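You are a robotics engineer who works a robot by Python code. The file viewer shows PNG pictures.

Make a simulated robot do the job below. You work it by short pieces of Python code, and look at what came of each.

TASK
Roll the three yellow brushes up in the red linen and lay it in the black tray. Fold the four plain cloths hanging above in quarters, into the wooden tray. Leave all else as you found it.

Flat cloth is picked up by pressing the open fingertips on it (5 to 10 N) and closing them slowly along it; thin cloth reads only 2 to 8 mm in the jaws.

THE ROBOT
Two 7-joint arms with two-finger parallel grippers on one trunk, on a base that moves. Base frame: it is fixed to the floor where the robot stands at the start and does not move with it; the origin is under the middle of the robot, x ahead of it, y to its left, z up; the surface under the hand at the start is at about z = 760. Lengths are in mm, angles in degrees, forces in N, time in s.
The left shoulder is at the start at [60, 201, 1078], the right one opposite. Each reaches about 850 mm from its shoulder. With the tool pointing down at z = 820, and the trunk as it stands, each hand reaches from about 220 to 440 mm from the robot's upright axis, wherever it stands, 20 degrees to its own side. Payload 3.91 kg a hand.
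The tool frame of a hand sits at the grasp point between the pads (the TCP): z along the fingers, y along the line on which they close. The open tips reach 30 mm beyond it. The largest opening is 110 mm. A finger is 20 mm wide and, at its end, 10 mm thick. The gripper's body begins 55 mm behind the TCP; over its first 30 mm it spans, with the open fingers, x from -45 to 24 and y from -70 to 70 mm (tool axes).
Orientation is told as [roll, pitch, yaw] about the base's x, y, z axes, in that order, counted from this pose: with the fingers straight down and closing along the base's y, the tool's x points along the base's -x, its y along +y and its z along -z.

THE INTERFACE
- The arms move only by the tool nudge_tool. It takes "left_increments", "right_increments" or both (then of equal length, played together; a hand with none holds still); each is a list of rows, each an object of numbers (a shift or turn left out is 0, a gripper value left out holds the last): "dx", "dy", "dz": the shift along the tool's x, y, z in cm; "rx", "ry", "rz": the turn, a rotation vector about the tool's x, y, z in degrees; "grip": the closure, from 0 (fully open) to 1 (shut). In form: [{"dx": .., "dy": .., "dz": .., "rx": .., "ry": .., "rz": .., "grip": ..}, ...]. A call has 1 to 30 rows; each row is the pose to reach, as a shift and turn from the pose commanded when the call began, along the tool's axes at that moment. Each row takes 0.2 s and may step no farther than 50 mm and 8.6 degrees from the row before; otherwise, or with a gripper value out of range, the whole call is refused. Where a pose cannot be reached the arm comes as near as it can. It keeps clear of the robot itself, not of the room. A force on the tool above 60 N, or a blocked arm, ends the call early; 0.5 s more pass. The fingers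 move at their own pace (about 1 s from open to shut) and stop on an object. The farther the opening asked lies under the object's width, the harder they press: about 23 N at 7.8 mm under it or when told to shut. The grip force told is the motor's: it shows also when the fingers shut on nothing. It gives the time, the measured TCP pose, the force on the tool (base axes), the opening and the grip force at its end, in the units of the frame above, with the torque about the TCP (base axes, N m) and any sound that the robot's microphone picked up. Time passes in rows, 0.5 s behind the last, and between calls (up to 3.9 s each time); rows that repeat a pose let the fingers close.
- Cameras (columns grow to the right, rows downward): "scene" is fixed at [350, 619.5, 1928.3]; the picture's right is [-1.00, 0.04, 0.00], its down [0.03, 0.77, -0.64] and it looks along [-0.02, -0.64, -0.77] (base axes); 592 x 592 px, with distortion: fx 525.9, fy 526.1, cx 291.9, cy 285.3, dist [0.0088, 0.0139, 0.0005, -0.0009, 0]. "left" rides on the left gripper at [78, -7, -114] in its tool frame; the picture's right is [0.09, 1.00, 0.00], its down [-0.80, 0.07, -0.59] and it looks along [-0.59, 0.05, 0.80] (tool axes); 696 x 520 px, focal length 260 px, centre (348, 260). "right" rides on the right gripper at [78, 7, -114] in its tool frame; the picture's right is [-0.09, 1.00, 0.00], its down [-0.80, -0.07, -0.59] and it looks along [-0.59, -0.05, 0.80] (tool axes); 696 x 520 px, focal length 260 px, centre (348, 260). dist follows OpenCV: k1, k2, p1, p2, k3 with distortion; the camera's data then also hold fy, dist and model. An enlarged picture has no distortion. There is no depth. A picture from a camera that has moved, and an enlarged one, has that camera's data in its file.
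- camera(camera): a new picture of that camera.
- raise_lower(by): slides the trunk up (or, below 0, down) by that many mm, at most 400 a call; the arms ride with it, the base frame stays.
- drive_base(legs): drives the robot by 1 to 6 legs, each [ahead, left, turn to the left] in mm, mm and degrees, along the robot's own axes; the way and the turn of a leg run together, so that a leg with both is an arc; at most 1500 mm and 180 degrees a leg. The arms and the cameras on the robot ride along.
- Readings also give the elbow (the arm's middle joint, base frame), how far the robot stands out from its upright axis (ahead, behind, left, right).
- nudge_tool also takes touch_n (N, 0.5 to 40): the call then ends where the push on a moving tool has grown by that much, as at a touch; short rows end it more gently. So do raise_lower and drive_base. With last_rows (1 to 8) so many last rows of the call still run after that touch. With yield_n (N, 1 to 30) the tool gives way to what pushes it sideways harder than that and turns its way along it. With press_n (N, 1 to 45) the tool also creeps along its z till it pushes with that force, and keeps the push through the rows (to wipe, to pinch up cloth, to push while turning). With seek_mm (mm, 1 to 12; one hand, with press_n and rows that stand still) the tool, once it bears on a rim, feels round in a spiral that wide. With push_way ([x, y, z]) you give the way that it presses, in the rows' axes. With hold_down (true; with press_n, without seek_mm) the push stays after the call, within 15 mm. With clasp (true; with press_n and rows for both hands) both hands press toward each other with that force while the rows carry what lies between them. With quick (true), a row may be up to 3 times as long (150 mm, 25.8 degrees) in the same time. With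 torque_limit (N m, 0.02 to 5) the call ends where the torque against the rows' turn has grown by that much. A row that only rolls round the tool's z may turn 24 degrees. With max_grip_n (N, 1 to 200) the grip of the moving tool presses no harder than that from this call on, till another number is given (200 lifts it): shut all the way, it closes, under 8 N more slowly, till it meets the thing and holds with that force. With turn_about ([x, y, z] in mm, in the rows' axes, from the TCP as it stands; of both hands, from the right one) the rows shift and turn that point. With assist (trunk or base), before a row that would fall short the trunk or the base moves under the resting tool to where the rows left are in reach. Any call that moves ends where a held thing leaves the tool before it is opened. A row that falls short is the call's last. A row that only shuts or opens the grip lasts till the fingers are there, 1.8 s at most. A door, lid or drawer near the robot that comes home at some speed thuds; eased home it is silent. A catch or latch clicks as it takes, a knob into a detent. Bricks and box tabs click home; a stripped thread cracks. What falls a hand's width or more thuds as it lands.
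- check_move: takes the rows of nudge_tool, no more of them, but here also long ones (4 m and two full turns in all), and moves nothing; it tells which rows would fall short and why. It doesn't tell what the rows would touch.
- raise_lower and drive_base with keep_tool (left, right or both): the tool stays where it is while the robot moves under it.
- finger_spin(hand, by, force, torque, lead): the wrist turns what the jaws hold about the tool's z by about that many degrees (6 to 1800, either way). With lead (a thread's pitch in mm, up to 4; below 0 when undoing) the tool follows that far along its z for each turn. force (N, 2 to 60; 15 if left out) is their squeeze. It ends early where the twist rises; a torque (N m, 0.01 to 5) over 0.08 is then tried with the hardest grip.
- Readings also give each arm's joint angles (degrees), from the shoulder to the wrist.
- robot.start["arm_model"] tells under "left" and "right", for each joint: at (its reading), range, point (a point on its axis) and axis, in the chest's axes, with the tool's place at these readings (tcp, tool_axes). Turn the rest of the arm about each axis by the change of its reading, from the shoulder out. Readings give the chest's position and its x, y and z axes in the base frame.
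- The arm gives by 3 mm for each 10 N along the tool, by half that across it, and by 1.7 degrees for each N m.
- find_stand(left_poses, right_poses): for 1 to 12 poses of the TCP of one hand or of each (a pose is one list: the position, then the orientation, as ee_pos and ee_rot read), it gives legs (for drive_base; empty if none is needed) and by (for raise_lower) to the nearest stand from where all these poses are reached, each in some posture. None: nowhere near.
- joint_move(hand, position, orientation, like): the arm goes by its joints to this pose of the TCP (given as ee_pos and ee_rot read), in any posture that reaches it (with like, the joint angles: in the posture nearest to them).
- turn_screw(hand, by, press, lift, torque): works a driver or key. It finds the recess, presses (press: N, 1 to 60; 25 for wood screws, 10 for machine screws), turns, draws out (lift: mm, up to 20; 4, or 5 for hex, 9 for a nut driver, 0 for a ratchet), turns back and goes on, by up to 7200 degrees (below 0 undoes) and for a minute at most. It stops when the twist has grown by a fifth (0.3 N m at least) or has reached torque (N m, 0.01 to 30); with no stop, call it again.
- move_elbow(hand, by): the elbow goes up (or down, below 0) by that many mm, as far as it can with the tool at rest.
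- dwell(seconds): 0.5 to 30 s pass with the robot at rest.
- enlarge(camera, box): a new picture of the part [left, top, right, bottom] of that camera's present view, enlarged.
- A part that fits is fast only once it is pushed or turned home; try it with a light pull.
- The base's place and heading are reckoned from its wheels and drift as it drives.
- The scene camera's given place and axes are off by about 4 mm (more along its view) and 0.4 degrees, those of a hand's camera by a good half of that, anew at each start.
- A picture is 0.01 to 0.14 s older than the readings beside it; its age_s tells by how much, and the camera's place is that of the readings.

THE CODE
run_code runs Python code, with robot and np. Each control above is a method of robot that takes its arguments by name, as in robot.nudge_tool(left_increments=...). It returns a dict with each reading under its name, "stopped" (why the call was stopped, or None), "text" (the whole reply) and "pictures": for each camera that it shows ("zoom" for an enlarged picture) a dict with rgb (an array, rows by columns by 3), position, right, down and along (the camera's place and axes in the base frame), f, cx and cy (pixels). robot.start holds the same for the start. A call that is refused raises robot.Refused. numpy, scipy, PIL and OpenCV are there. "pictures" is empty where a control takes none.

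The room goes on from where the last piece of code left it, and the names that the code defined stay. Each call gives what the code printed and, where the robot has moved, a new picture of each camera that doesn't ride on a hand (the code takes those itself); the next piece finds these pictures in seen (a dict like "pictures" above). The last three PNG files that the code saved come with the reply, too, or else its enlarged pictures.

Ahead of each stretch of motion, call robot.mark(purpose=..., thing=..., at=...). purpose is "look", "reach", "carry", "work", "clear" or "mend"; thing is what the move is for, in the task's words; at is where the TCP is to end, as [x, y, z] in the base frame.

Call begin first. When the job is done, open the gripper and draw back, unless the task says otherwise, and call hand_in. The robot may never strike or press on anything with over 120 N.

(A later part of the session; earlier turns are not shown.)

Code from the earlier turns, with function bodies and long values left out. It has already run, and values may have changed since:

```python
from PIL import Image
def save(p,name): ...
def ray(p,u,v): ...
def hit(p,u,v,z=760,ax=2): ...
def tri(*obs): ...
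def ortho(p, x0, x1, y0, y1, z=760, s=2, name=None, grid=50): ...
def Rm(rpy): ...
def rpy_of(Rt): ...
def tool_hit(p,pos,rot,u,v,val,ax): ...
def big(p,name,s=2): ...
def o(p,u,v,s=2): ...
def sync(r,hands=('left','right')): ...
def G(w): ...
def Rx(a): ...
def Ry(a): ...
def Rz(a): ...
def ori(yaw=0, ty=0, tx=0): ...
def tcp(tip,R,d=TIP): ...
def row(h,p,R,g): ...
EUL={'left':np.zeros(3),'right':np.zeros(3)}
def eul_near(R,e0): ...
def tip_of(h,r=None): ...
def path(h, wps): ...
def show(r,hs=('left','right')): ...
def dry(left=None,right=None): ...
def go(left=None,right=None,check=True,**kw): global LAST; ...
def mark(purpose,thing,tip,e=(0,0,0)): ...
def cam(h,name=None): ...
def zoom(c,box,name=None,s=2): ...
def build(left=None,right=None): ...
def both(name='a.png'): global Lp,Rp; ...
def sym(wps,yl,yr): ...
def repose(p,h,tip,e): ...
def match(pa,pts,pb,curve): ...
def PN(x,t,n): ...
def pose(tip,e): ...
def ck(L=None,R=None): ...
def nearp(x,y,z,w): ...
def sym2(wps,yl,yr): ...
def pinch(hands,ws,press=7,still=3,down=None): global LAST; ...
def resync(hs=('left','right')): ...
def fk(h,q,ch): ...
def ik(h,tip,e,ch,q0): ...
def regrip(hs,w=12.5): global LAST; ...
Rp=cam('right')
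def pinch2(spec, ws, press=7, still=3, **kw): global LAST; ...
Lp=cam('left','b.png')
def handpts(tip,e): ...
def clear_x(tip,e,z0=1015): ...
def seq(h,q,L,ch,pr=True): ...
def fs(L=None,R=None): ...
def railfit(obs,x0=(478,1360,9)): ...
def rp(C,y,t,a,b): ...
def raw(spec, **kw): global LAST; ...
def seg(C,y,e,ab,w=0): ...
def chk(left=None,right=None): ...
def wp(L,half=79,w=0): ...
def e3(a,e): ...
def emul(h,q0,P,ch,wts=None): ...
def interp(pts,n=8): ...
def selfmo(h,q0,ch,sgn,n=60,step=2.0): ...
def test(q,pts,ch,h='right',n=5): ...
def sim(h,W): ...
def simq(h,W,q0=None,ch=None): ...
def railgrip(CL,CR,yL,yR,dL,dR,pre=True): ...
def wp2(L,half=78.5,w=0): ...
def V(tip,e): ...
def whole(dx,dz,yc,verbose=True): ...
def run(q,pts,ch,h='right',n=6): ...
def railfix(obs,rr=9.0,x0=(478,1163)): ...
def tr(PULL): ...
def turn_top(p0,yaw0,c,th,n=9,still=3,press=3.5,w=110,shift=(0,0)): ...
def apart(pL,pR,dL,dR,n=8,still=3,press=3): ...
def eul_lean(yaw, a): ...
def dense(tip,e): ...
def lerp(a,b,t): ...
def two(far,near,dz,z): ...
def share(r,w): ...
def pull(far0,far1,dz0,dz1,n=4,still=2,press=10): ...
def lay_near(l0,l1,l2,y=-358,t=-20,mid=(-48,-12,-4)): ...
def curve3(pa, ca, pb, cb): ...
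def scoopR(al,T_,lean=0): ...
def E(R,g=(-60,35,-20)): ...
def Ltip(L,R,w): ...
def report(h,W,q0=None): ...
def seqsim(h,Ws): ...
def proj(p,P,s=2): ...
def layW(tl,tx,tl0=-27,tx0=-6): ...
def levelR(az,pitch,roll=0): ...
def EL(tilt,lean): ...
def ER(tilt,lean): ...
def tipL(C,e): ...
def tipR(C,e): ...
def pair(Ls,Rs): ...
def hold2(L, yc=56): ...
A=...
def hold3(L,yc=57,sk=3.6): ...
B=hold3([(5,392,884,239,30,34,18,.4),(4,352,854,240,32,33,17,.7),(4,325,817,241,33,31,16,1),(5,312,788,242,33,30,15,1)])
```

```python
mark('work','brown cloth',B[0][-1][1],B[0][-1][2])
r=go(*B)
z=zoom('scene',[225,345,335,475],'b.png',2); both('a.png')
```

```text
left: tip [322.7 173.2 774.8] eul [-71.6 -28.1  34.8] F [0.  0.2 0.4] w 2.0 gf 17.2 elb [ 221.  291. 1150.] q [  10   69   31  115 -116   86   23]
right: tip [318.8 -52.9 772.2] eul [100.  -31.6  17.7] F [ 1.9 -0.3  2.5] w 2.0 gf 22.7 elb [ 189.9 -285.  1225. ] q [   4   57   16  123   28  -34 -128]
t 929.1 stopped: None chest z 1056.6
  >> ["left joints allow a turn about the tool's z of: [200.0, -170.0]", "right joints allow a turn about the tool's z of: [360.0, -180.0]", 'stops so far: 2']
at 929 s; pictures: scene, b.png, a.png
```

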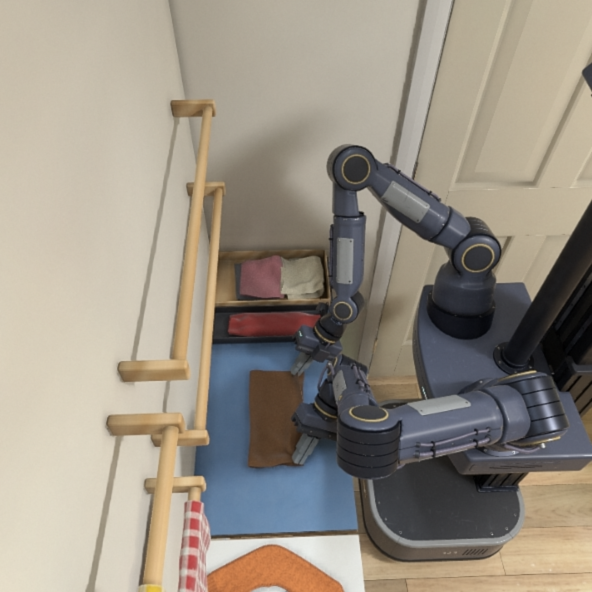

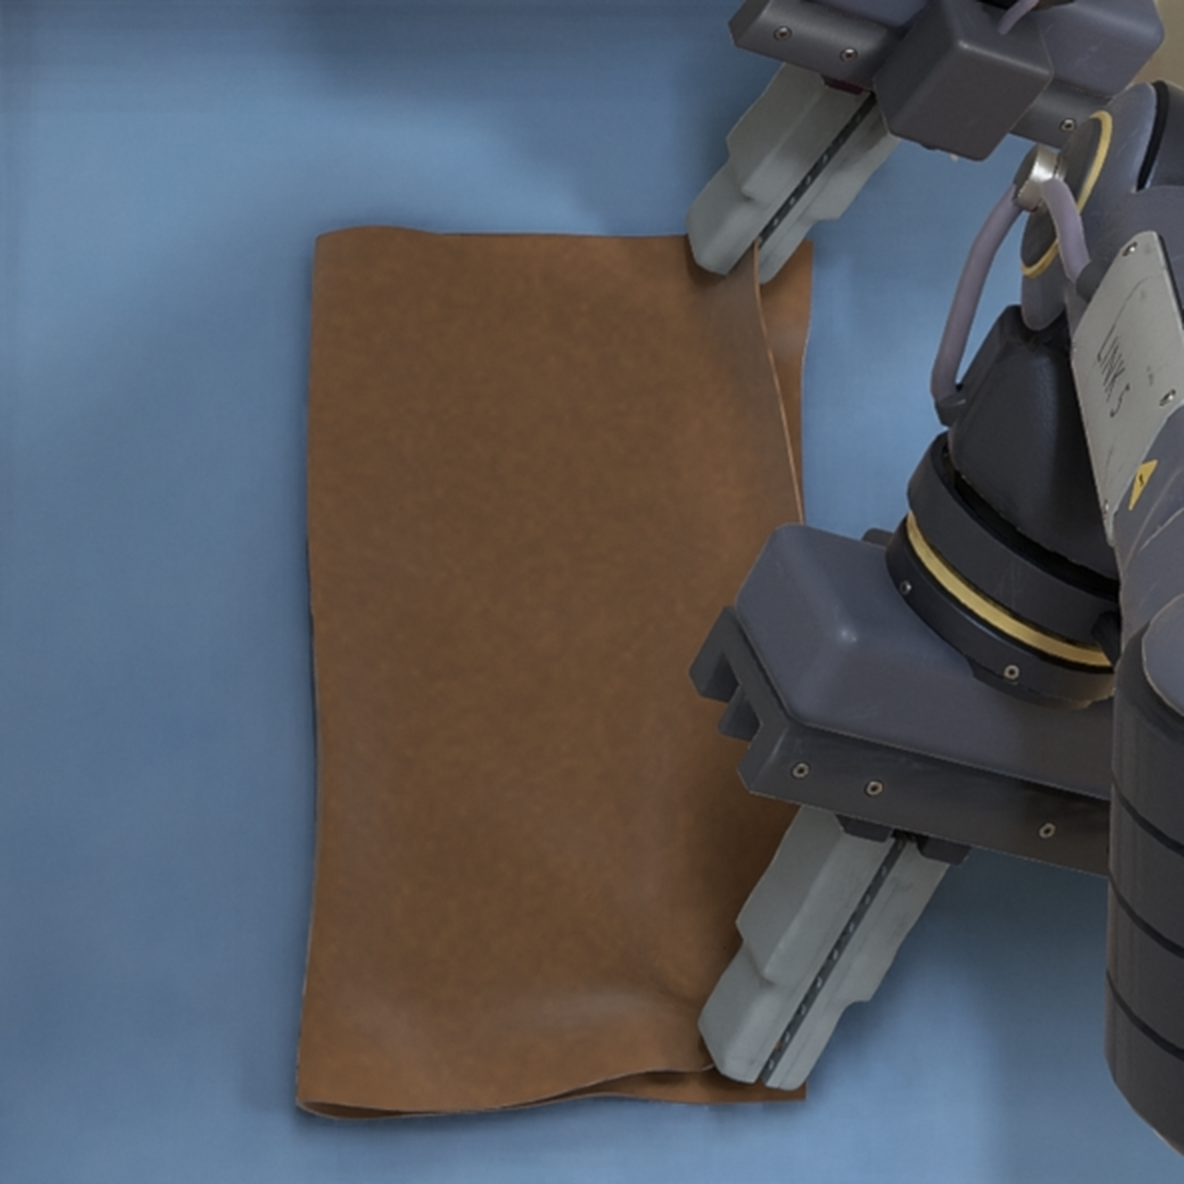

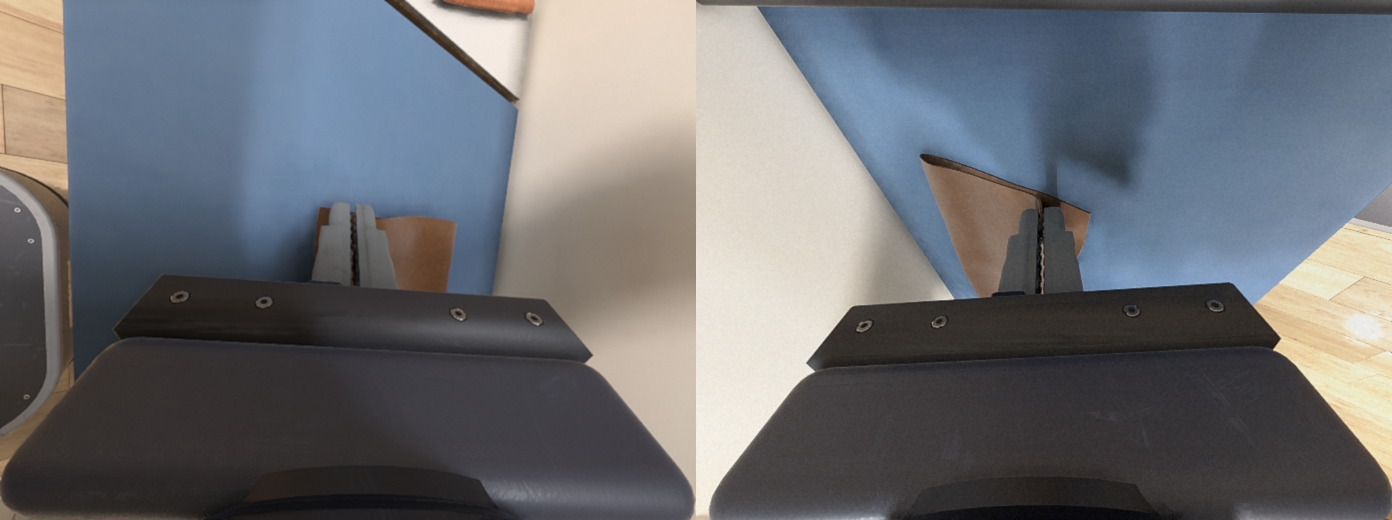

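```python
tl=tip_of('left'); tr=tip_of('right'); el=tuple(EUL['left']); er=tuple(EUL['right'])
WL=[(3,tuple(tl+[-2,1,4]),el,14),(4,tuple(tl+[-26,3,9]),el,18),(4,tuple(tl+[-42,12,38]),(-75,-27,25),18),(12,(320,240,865),(-90,-20,-20),18)]
WR=[(3,tuple(tr+[-2,0,5]),er,14),(4,tuple(tr+[-28,-2,10]),er,18),(4,tuple(tr+[-42,-4,40]),(92,-29,15),24),(16,(400,50,835),(0,-6,0),76)]
WL[-1]=(16,)+WL[-1][1:]
sim('left',WL); sim('right',WR); pair([WL],[WR]); dry(WL,WR)
```

```text
left elb y 291..483 x<=220 z>=1150 end [  14.  483. 1208.] qend [ 64  45  63 115 -66  37 -53] qmin [  10   39   31  114 -117   34  -53] qmax [ 64  69  63 129 -66  87  26]
right elb y -287..-160 x<=201 z>=1220 end [ 202. -160. 1221.] qend [ -18   66   16   71  136  -57 -127] qmin [ -18   45   10   71   28  -57 -144] qmax [   4   66   17  130  136  -23 -126]
[(242, 47, 780), (243, 47, 781), (243, 47, 783), (244, 47, 784), (245, 48, 785), (246, 49, 786), (247, 50, 788), (249, 54, 794), (253, 64, 807), (256, 71, 820), (259, 76, 832), (261, 82, 841), (262, 87, 850), (261, 92, 859), (260, 97, 868), (257, 99, 875), (254, 94, 882), (250, 91, 888), (245, 90, 894), (241, 89, 900), (236, 91, 904), (232, 96, 906), (228, 100, 908), (224, 100, 909), (221, 97, 910), (219, 96, 910), (217, 97, 909)]
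check: every row is in reach
at 929 s; pictures: scene
```

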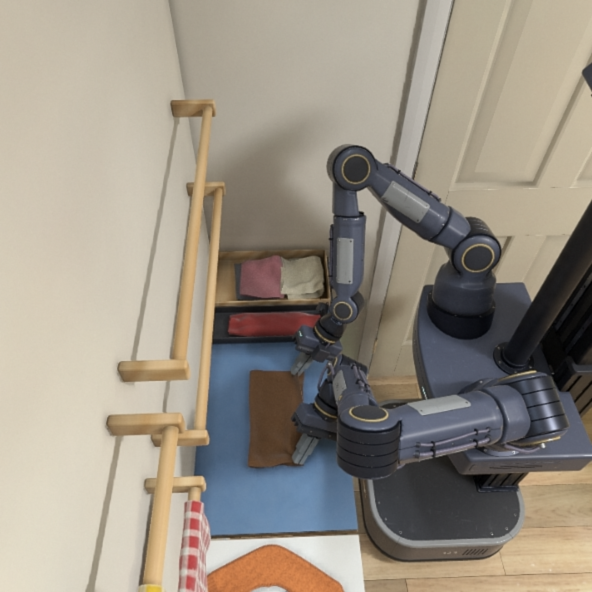

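```python
tail=[[(6,(418,57,763),(0,0,0),76)],[(6,(368,57,790),(0,0,0),0)],[(8,(365,50,905),(0,-10,0),0),(20,(450,-300,925),(-80,-22,-4),0)],[(4,(482,-356,905),(-90,-22,-4),0),(3,(474,-356,878),(-90,-22,-4),0),(4,(447,-356,850),(-90,-22,-4),0),(4,(416,-356,826),(-90,-22,-3),0),(4,(388,-356,807),(-90,-22,-2),0),(3,(370,-356,797),(-90,-22,0),0)]]
seqsim('right',[WR]+tail); print()
WRb=WR[:2]+[(4,tuple(tr+[-30,-4,45]),(96,-26,17),24),(7,(375,-30,860),(65,-20,18),45),(10,(400,50,840),(0,-6,0),76)]
seqsim('right',[WRb]+tail); report('right',WRb)
```

```text
right end [400  50 835   0  -6   0  76] elb [ 202 -160 1221] y -287..-160 q [ -18   66   16   71  136  -57 -127] dqmax 12.0 clearx 427
right end [418  57 763   0   0   0  76] elb [ 228 -140 1148] y -157..-140 q [ -16   79   17   56  138  -61 -134] dqmax 3.0 clearx 465
right end [368  57 790   0   0   0   0] elb [ 213 -153 1196] y -153..-142 q [ -17   70   17   71  138  -57 -126] dqmax 3.0 clearx 459
right end [ 450 -300  925  -80  -22   -4    0] elb [ 101 -315 1311] y -315..-154 q [  5  35  -1  88 146 -36 -87] dqmax 3.0 clearx 489
right end [ 370 -356  797  -90  -22    0    0] elb [ 112 -361 1277] y -360..-320 q [ 20  40  -4 103 147 -11 -85] dqmax 4.0 clearx 512

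right end [400  50 840   0  -6   0  76] elb [  84   55 1186] y -287..55 q [-59  84 -67  71  55  63  -1] dqmax 24.0 clearx 427
right end [418  57 763   0   0   0  76] elb [ 133   41 1124] y 41..54 q [-48  94 -64  56  56  66   3] dqmax 3.0 clearx 465
right end [368  57 790   0   0   0   0] elb [  89   62 1165] y 44..61 q [-58  88 -63  71  57  63  -1] dqmax 3.0 clearx 459
right end [ 450 -300  925  -80  -22   -4    0] elb [ 158  -71 1243] y -70..62 q [-37  68 -85  88  70  54  25] dqmax 3.0 clearx 489
right end [ 370 -356  797  -90  -22    0    0] elb [ 197 -137 1220] y -136..-82 q [-22  67 -71 103  93  45   0] dqmax 4.0 clearx 512
[319 -52 774 100 -32  18   5] elb [ 191 -284 1225] wr [ 195 -112  964] q [   4   57   16  122   29  -34 -128] hand ymin -199 xmax 336
[318 -52 776 100 -32  18   9] elb [ 190 -284 1227] wr [ 194 -112  966] q [   4   56   16  123   29  -34 -128] hand ymin -199 xmax 335
[317 -52 778 100 -32  18  14] elb [ 189 -284 1229] wr [ 193 -112  968] q [   3   56   16  123   29  -34 -128] hand ymin -199 xmax 334
[312 -52 779 100 -32  18  15] elb [ 188 -285 1230] wr [ 189 -113  969] q [   4   56   16  124   29  -35 -128] hand ymin -199 xmax 329
[304 -52 780 100 -32  18  16] elb [ 187 -286 1230] wr [ 180 -113  970] q [   4   56   17  126   29  -36 -127] hand ymin -200 xmax 321
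[295 -53 781 100 -32  18  17] elb [ 187 -287 1230] wr [ 172 -114  971] q [   4   55   17  127   28  -38 -126] hand ymin -200 xmax 312
[291 -54 783 100 -32  18  18] elb [ 186 -288 1232] wr [ 167 -114  973] q [   4   55   17  128   28  -38 -126] hand ymin -201 xmax 308
[290 -54 788  99 -31  18  20] elb [ 181 -287 1240] wr [ 169 -115  980] q [   3   54   17  128   30  -36 -127] hand ymin -202 xmax 308
[290 -55 798  98 -29  17  21] elb [ 170 -285 1255] wr [ 174 -116  993] q [   2   51   16  128   34  -32 -128] hand ymin -203 xmax 311
[289 -55 809  97 -28  17  22] elb [ 158 -280 1273] wr [ 181 -117 1008] q [   0   47   14  127   39  -27 -131] hand ymin -204 xmax 314
[289 -56 818  96 -26  17  24] elb [ 147 -274 1287] wr [ 186 -117 1020] q [  -3   45   12  127   44  -23 -133] hand ymin -204 xmax 316
[293 -55 825  94 -25  17  27] elb [ 138 -268 1297] wr [ 194 -117 1029] q [  -5   43   10  125   50  -19 -134] hand ymin -205 xmax 322
[304 -52 834  91 -24  17  30] elb [ 131 -255 1307] wr [ 208 -116 1038] q [  -9   42    5  123   57  -14 -137] hand ymin -204 xmax 333
[320 -49 841  86 -23  17  33] elb [ 122 -228 1318] wr [ 227 -114 1047] q [ -17   41   -4  119   68   -6 -141] hand ymin -202 xmax 352
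[337 -45 849  81 -23  18  36] elb [ 103 -152 1329] wr [ 247 -111 1055] q [ -36   45  -27  115   78    9 -138] hand ymin -199 xmax 374
[354 -40 855  76 -22  18  39] elb [  98 -120 1325] wr [ 266 -107 1062] q [ -42   49  -36  111   72   17 -123] hand ymin -194 xmax 395
[367 -35 859  70 -21  18  42] elb [  97 -100 1318] wr [ 283 -103 1067] q [ -45   52  -41  107   69   23 -113] hand ymin -188 xmax 412
[375 -30 860  65 -20  18  45] elb [  97  -86 1312] wr [ 295  -98 1070] q [ -46   54  -43  104   68   26 -104] hand ymin -182 xmax 423
[379 -24 860  59 -19  18  48] elb [  97  -71 1305] wr [ 303  -91 1072] q [-48  56 -46 102  67  30 -95] hand ymin -172 xmax 430
[383 -16 858  52 -17  16  51] elb [  95  -52 1295] wr [ 313  -80 1074] q [-50  60 -49  99  65  34 -84] hand ymin -157 xmax 436
[387  -8 857  45 -16  15  54] elb [  92  -31 1283] wr [ 323  -65 1076] q [-53  63 -52  96  63  38 -71] hand ymin -140 xmax 441
[390   2 855  37 -14  13  57] elb [  89  -10 1268] wr [ 333  -47 1077] q [-55  67 -55  92  62  42 -59] hand ymin -120 xmax 445
[393  12 852  29 -12  10  60] elb [  86    9 1252] wr [ 343  -28 1078] q [-56  71 -58  88  60  46 -46] hand ymin -97 xmax 446
[395  22 850  21 -11   8  64] elb [  84   24 1235] wr [ 352   -9 1079] q [-57  75 -61  84  59  51 -34] hand ymin -74 xmax 450
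[397  31 847  14  -9   5  67] elb [  83   37 1219] wr [ 360   10 1078] q [-58  78 -63  80  57  55 -23] hand ymin -56 xmax 454
[399  39 844   8  -8   3  70] elb [  83   46 1205] wr [ 367   27 1077] q [-59  81 -65  76  56  58 -14] hand ymin -41 xmax 457
[400  46 842   3  -7   1  73] elb [  84   52 1194] wr [ 372   41 1075] q [-59  83 -66  73  56  61  -6] hand ymin -28 xmax 458
[400  50 840   0  -6   0  76] elb [  84   55 1186] wr [ 375   50 1074] q [-59  84 -67  71  55  63  -1] hand ymin -19 xmax 458
at 929 s; pictures: none, as the robot has not moved
```

```python
V={}
V['a']=WR[:2]+[(4,tuple(tr+[-30,-4,45]),(96,-28,17),24),(7,(385,-40,865),(65,-24,18),45),(10,(400,50,840),(0,-6,0),76)]
V['b']=WR[:2]+[(4,tuple(tr+[-30,-4,45]),(96,-28,17),24),(7,(385,-35,860),(65,-27,21),45),(10,(400,50,840),(0,-6,0),76)]
V['c']=WR[:2]+[(4,tuple(tr+[-30,-4,45]),(96,-30,19),24),(7,(380,-20,855),(65,-28,22),45),(10,(400,50,840),(0,-6,0),76)]
V['d']=WR[:2]+[(4,tuple(tr+[-30,-4,45]),(96,-30,19),24),(7,(380,-20,850),(65,-28,26),45),(10,(400,50,840),(0,-6,0),76)]
for k,W in V.items():
    print(k); seqsim('right',[W]+tail)
```

```text
a
right end [400  50 840   0  -6   0  76] elb [  89   46 1197] y -287..46 q [-57  82 -63  71  51  61   1] dqmax 31.0 clearx 427
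right end [418  57 763   0   0   0  76] elb [ 137   34 1133] y 34..45 q [-47  92 -60  56  51  64   5] dqmax 3.0 clearx 465
right end [368  57 790   0   0   0   0] elb [  95   53 1176] y 37..52 q [-57  86 -59  71  52  61   1] dqmax 3.0 clearx 459
right end [ 450 -300  925  -80  -22   -4    0] elb [ 154  -81 1255] y -81..53 q [-37  65 -82  88  66  51  27] dqmax 3.0 clearx 489
right end [ 370 -356  797  -90  -22    0    0] elb [ 192 -155 1236] y -154..-92 q [-21  63 -67 103  89  40   0] dqmax 4.0 clearx 512
b
right end [400  50 840   0  -6   0  76] elb [  87   50 1192] y -287..50 q [-58  83 -65  71  53  62   0] dqmax 17.0 clearx 427
right end [418  57 763   0   0   0  76] elb [ 135   37 1129] y 37..49 q [-48  93 -62  56  53  65   4] dqmax 3.0 clearx 465
right end [368  57 790   0   0   0   0] elb [  92   57 1171] y 40..56 q [-57  87 -61  71  54  62   0] dqmax 3.0 clearx 459
right end [ 450 -300  925  -80  -22   -4    0] elb [ 156  -76 1250] y -76..57 q [-37  66 -83  88  68  53  26] dqmax 3.0 clearx 489
right end [ 370 -356  797  -90  -22    0    0] elb [ 194 -147 1229] y -146..-87 q [-21  65 -69 103  91  42   0] dqmax 4.0 clearx 512
c
right end [400  50 840   0  -6   0  76] elb [ 187 -136 1238] y -296..-136 q [ -24   64    6   71  147  -54 -132] dqmax 33.0 clearx 427
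right end [418  57 763   0   0   0  76] elb [ 219 -119 1162] y -134..-119 q [ -20   78    7   56  149  -58 -138] dqmax 3.0 clearx 465
right end [368  57 790   0   0   0   0] elb [ 200 -128 1212] y -128..-120 q [ -23   69    7   71  149  -53 -132] dqmax 3.0 clearx 459
right end [ 450 -300  925  -80  -22   -4    0] elb [ 105 -286 1320] y -285..-129 q [ -4  36 -14  88 159 -34 -95] dqmax 3.0 clearx 489
right end [ 370 -356  797  -90  -22    0    0] elb [ 118 -347 1280] y -346..-291 q [  16   40  -10  103  163  -10 -100] dqmax 4.0 clearx 512
d
right end [400  50 840   0  -6   0  76] elb [  89   46 1198] y -301..45 q [-57  82 -63  71  51  61   1] dqmax 34.0 clearx 427
right end [418  57 763   0   0   0  76] elb [ 138   34 1133] y 34..45 q [-47  92 -60  56  51  64   5] dqmax 3.0 clearx 465
right end [368  57 790   0   0   0   0] elb [  95   52 1176] y 37..52 q [-56  86 -59  71  52  61   1] dqmax 3.0 clearx 459
right end [ 450 -300  925  -80  -22   -4    0] elb [ 154  -81 1255] y -81..53 q [-37  65 -82  88  66  51  27] dqmax 3.0 clearx 489
right end [ 370 -356  797  -90  -22    0    0] elb [ 192 -156 1236] y -155..-92 q [-21  63 -67 103  89  40   0] dqmax 4.0 clearx 512
at 929 s; pictures: none, as the robot has not moved
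```

```python
WR=V['b']; WL[-1]=(17,)+WL[-1][1:]
pair([WL],[WR])
mark('clear','brown cloth',(400,50,840),(0,-6,0))
r=go(WL,WR)
z=zoom('scene',[225,345,335,475],'b.png',2); both('a.png')
```

```text
[(242, 47, 780), (243, 47, 781), (243, 47, 783), (244, 47, 784), (245, 47, 785), (246, 48, 786), (247, 50, 788), (249, 56, 794), (253, 67, 807), (257, 74, 820), (260, 81, 832), (263, 87, 840), (266, 95, 849), (269, 105, 858), (273, 116, 867), (278, 124, 875), (281, 128, 884), (282, 131, 892), (280, 132, 896), (276, 131, 900), (269, 129, 903), (262, 129, 905), (253, 129, 907), (244, 125, 908), (236, 117, 909), (228, 107, 910), (221, 101, 910), (217, 97, 909)]
left: tip [319.7 240.3 865.9] eul [-89.8 -20.2 -20. ] F [-0.1  0.1 -0.1] w 18.0 gf 0.0 elb [  12.  483. 1211.] q [ 64  44  63 116 -66  36 -52]
right: tip [398.3  49.2 838.3] eul [ 0.1 -6.  -0.6] F [ 1.2 -0.6  0.5] w 75.8 gf 0.0 elb [  84.   52. 1194.] q [-58  83 -65  71  52  61   0]
t 935.3 stopped: None chest z 1057.1
  >> ["left joints allow a turn about the tool's z of: [120.0, -330.0]", "right joints allow a turn about the tool's z of: [180.0, -230.0]", 'stops so far: 2']
at 935 s; pictures: scene, b.png, a.png
```

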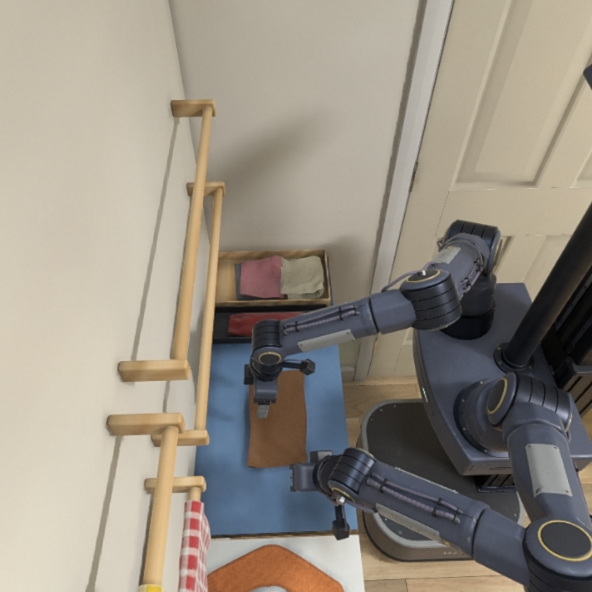

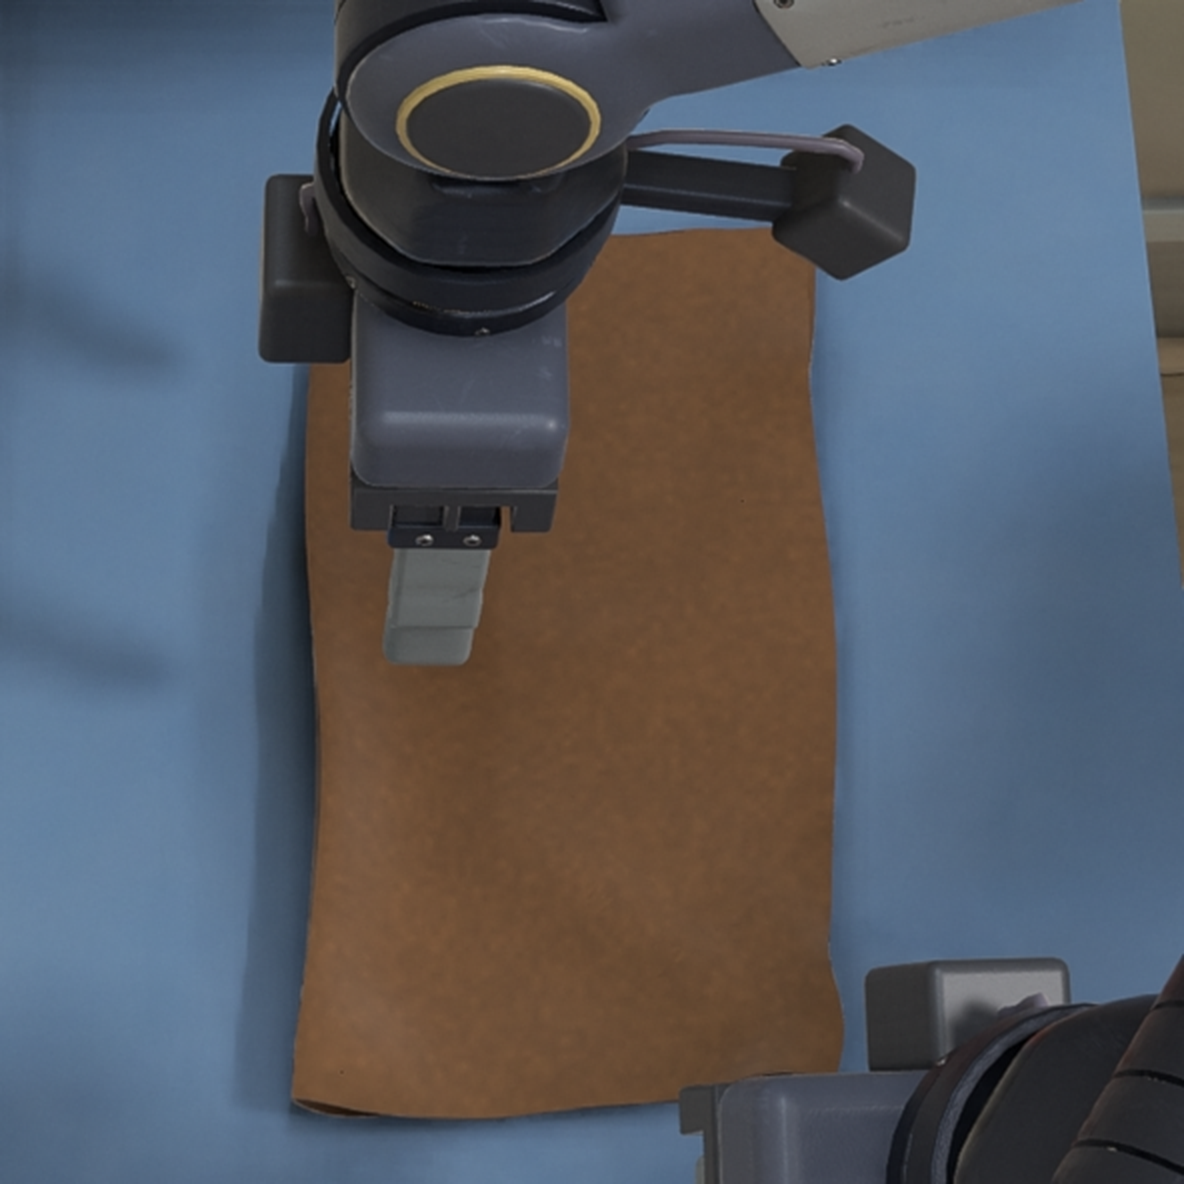

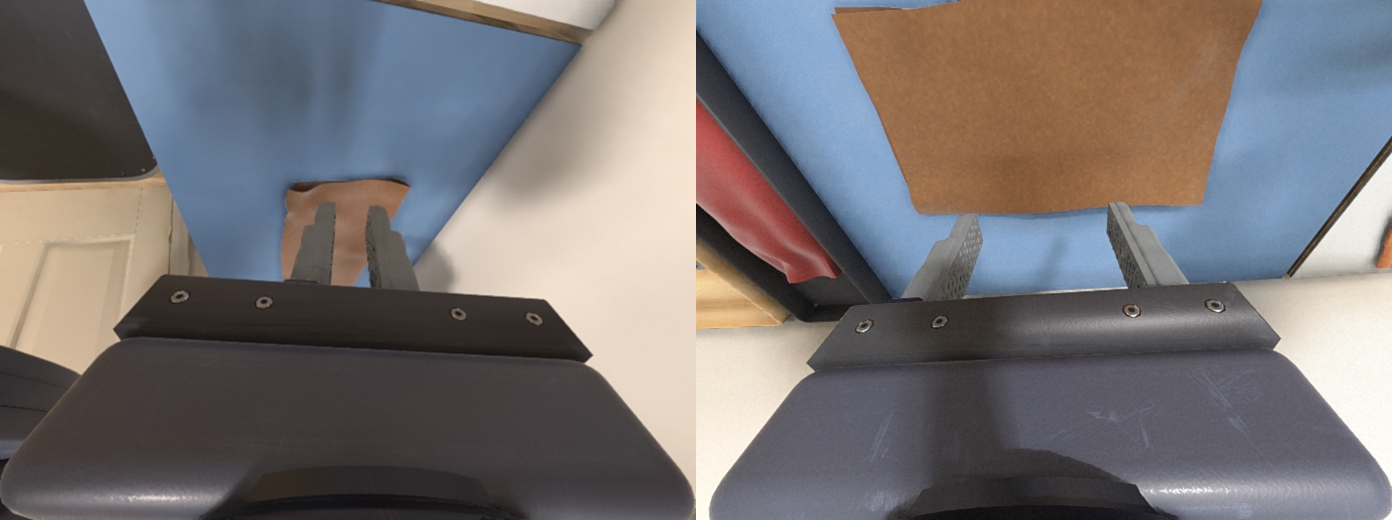

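```python
a=ortho(Rp,260,460,-100,220,763,3,grid=20); b=ortho(z,260,460,-100,220,763,3,grid=20)
Image.fromarray(np.vstack([a,b])).save('a.png')
zl=zoom('left',[260,150,430,290],'b.png',2)
for nm,uv in dict(crR=(917-696,213),crL=(1203-696,204),hemR=(833-696,14),hemRb=(835-696,8),sideL=(1245-696,38),sideR=(880-696,118),crM=(1060-696,211)).items(): print(nm,hit(Rp,*uv,764))
```

```text
crR [427.7 -72.2 764. ]
crL [440.7 189.9 764. ]
hemR [293.1 -65.  764. ]
hemRb [290.8 -62.3 764. ]
sideL [324.7 178.1 764. ]
sideR [347.9 -65.7 764. ]
crM [436.9  60.5 764. ]
at 935 s; pictures: a.png, b.png
```

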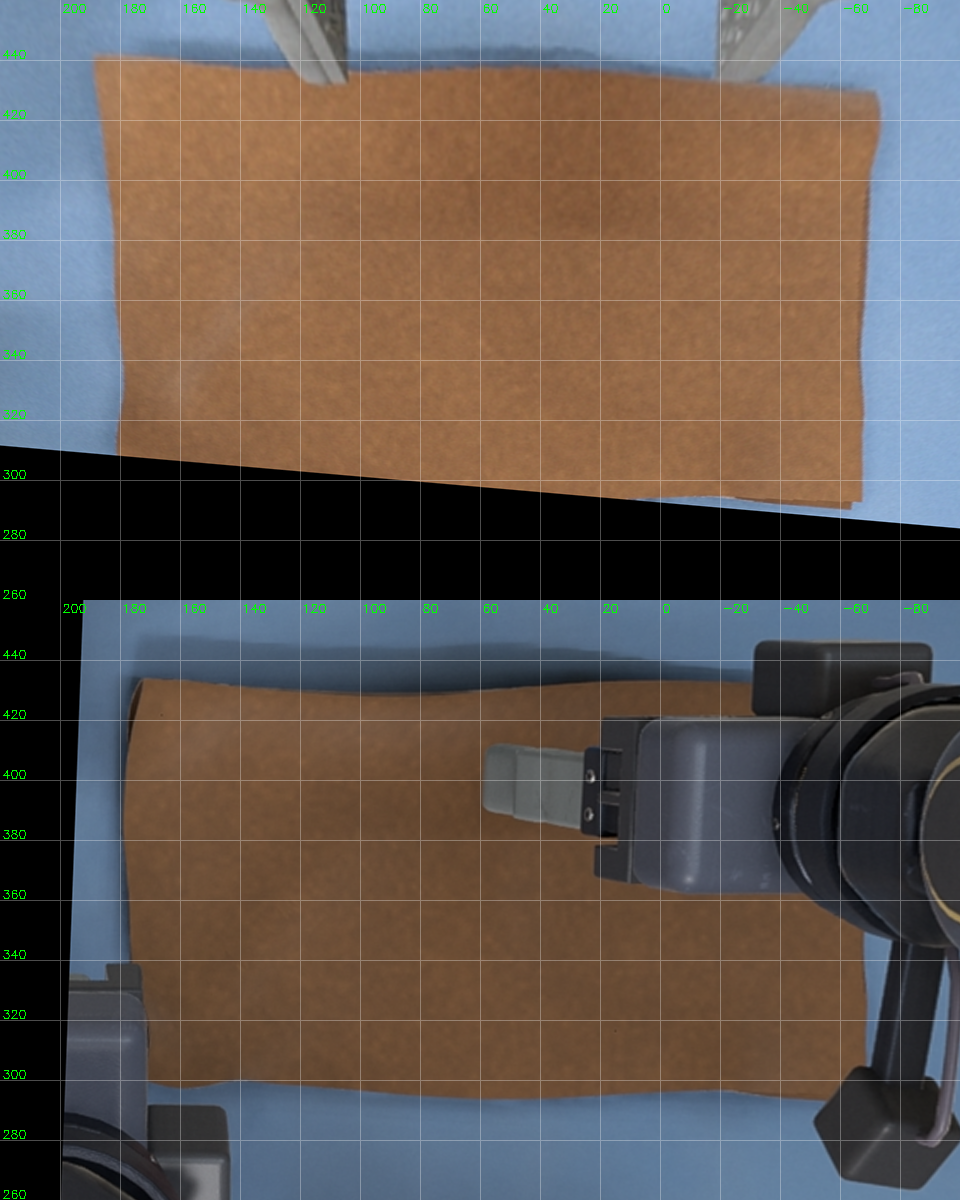

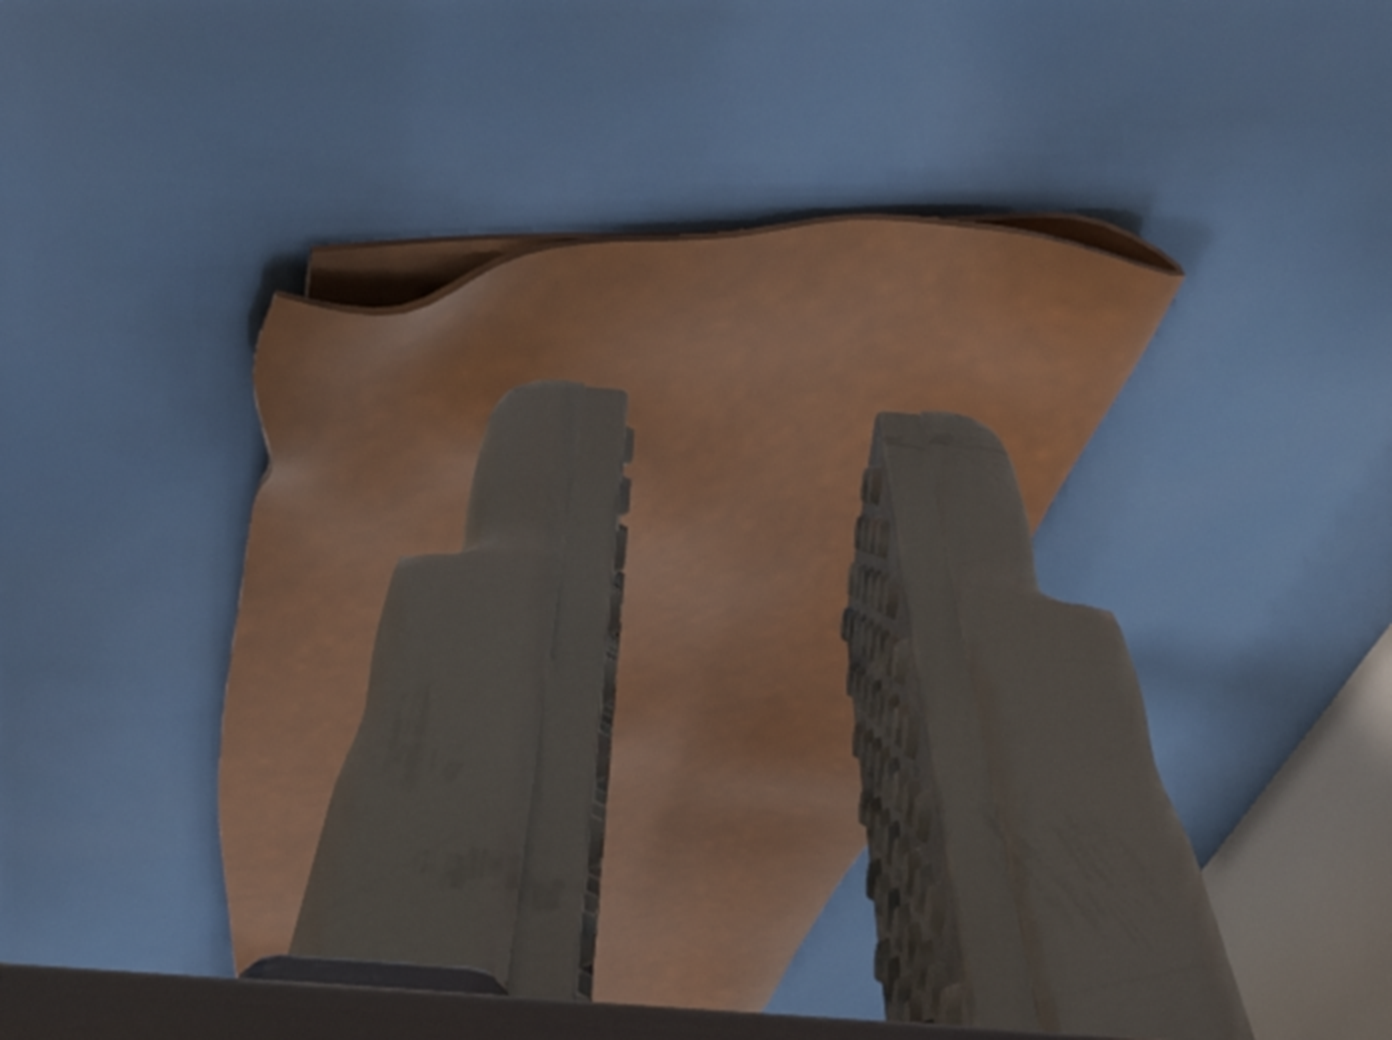

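```python
mark('reach','brown cloth',(417,57,765),(-1.4,0,0))
r=go(right=[(4,(416,57,795),(-1.4,-1,0.4),76),(4,(418,57.3,767),(-1.4,0,0.4),76)])
mark('work','brown cloth',(417,57,762),(-1.4,0,0))
r=pinch2({'right':(0,0,0)},[70,64,58,52,46,40,34,28,22,16,10,0,0],press=7,still=4)
zr=zoom('right',[200,0,500,290],'a.png',2); z=zoom('scene',[235,360,320,475],'b.png',2)
```

```text
right: tip [416.5  56.8 765.8] eul [-1.3  0.1  0.1] F [ 1.4 -0.3  0.7] w 75.8 gf 0.0 elb [ 132.   38. 1134.] q [-48  92 -62  57  54  65   5]
t 937.1 stopped: None chest z 1056.9
  >> ["right joints allow a turn about the tool's z of: [170.0, -220.0]", 'stops so far: 2']
right: tip [417.6  57.5 762.6] eul [-1.4  0.1  0. ] F [ 0.  -1.3  6.4] w 3.7 gf 22.8 elb [ 135.   37. 1131.] q [-48  92 -61  56  53  65   5]
t 943.9 stopped: None chest z 1056.9
  >> ['left_mean force: [-0.1, 0.26, -0.12]', 'right_mean force: [0.93, -1.09, 6.69]', "right joints allow a turn about the tool's z of: [170.0, -210.0]", 'stops so far: 2']
at 944 s; pictures: scene, a.png, b.png
```

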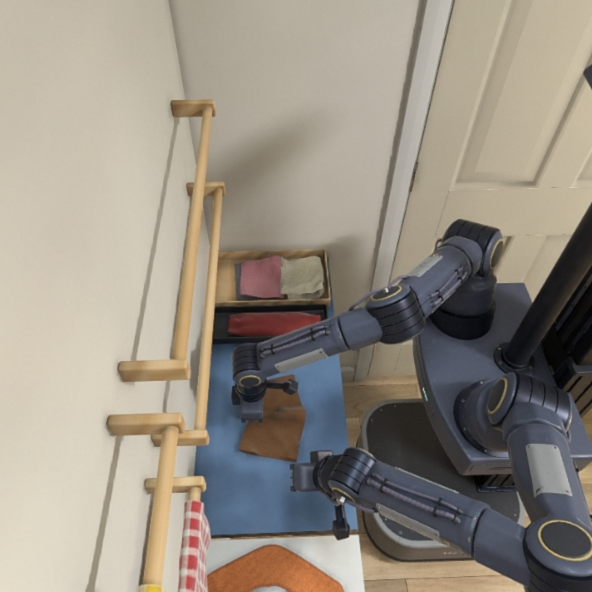

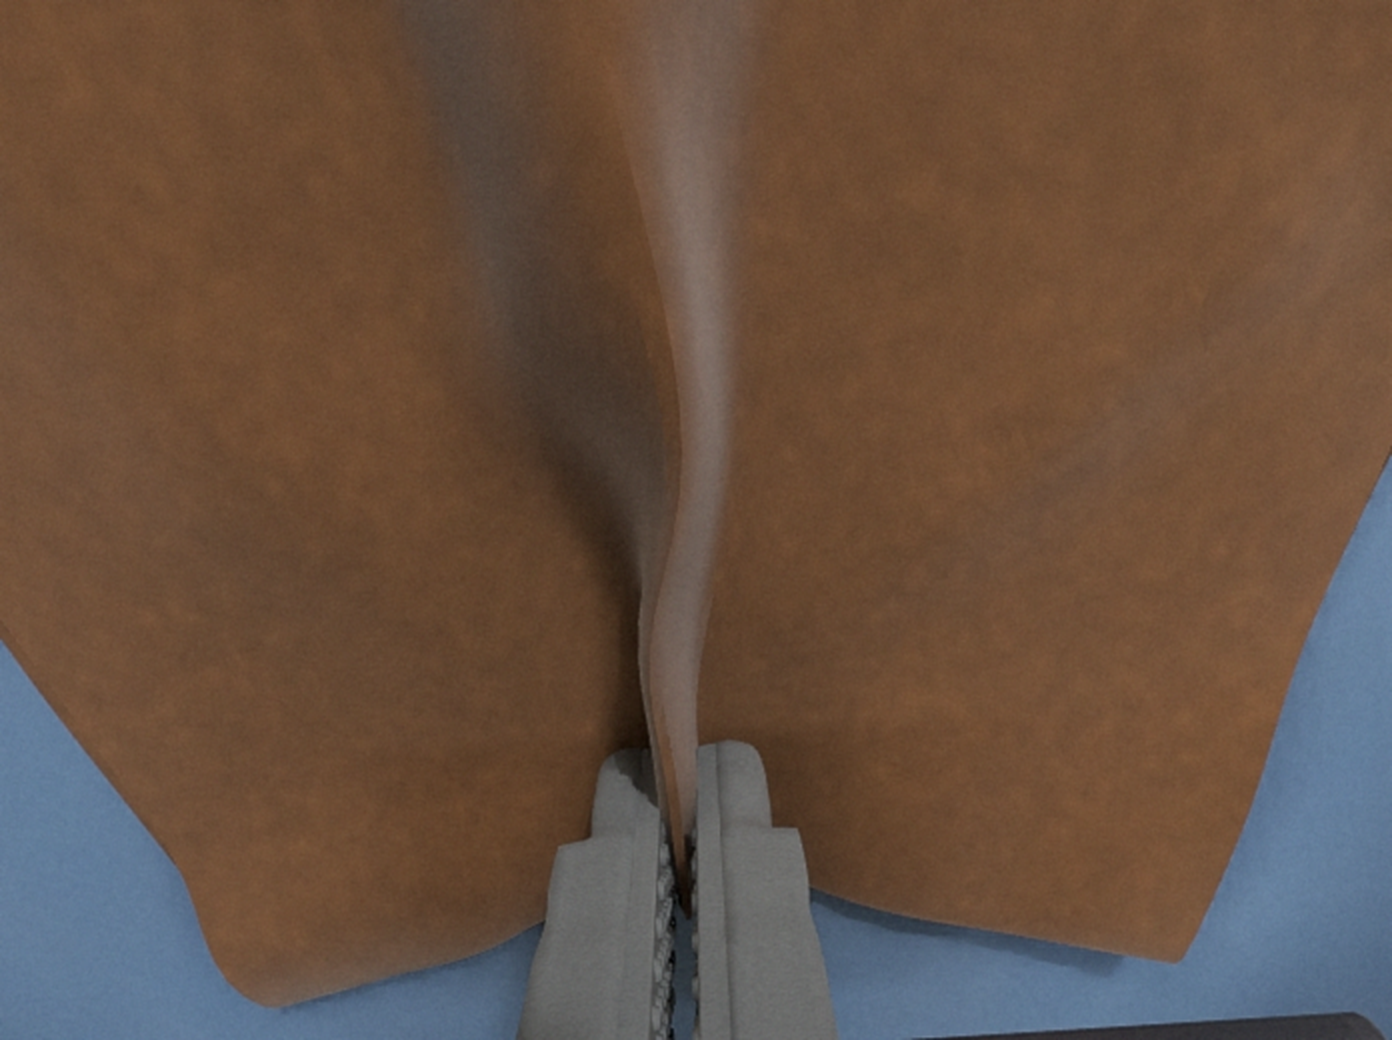

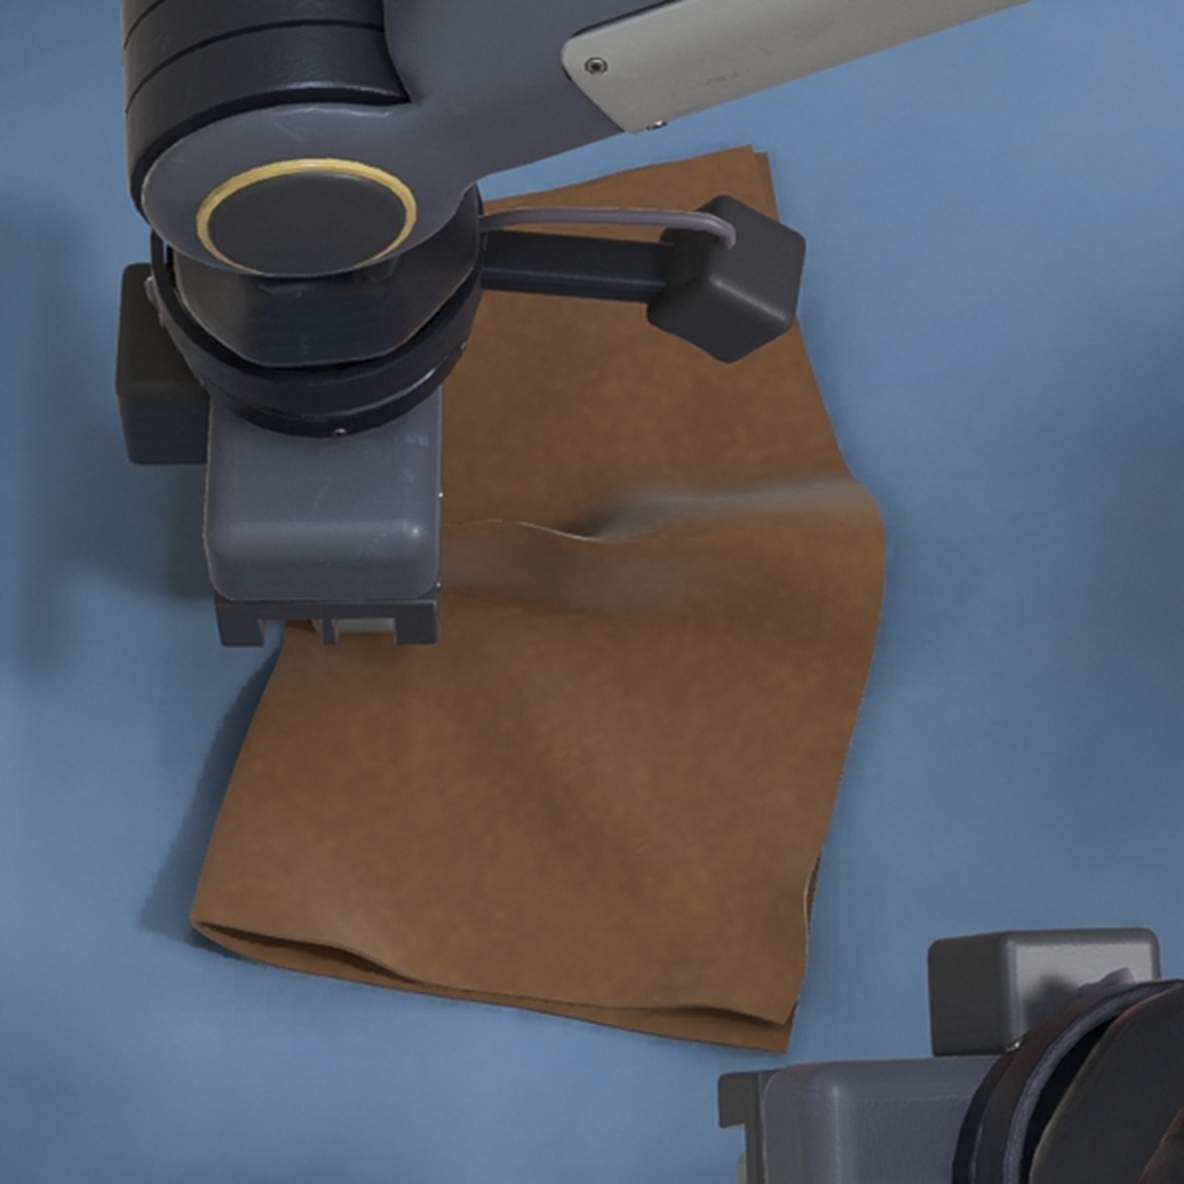

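```python
mark('work','brown cloth',(420,57,794),(-1.4,0,0))
r=go(right=[(7,(421,57,795),(-1.4,0,0),0)])
zr=zoom('right',[170,0,530,300],'a.png',2); z=zoom('scene',[235,360,320,475],'b.png',2); zl=zoom('left',[250,140,450,290],'c.png',2)
```

```text
right: tip [420.1  56.3 793.6] eul [-1.4  0.1  0. ] F [ 1.  -0.5 -0.1] w 3.7 gf 23.0 elb [ 131.   34. 1150.] q [-49  89 -62  57  51  67   6]
t 945.8 stopped: None chest z 1056.9
  >> ["right joints allow a turn about the tool's z of: [170.0, -210.0]", 'stops so far: 2']
at 946 s; pictures: scene, a.png, b.png, c.png
```

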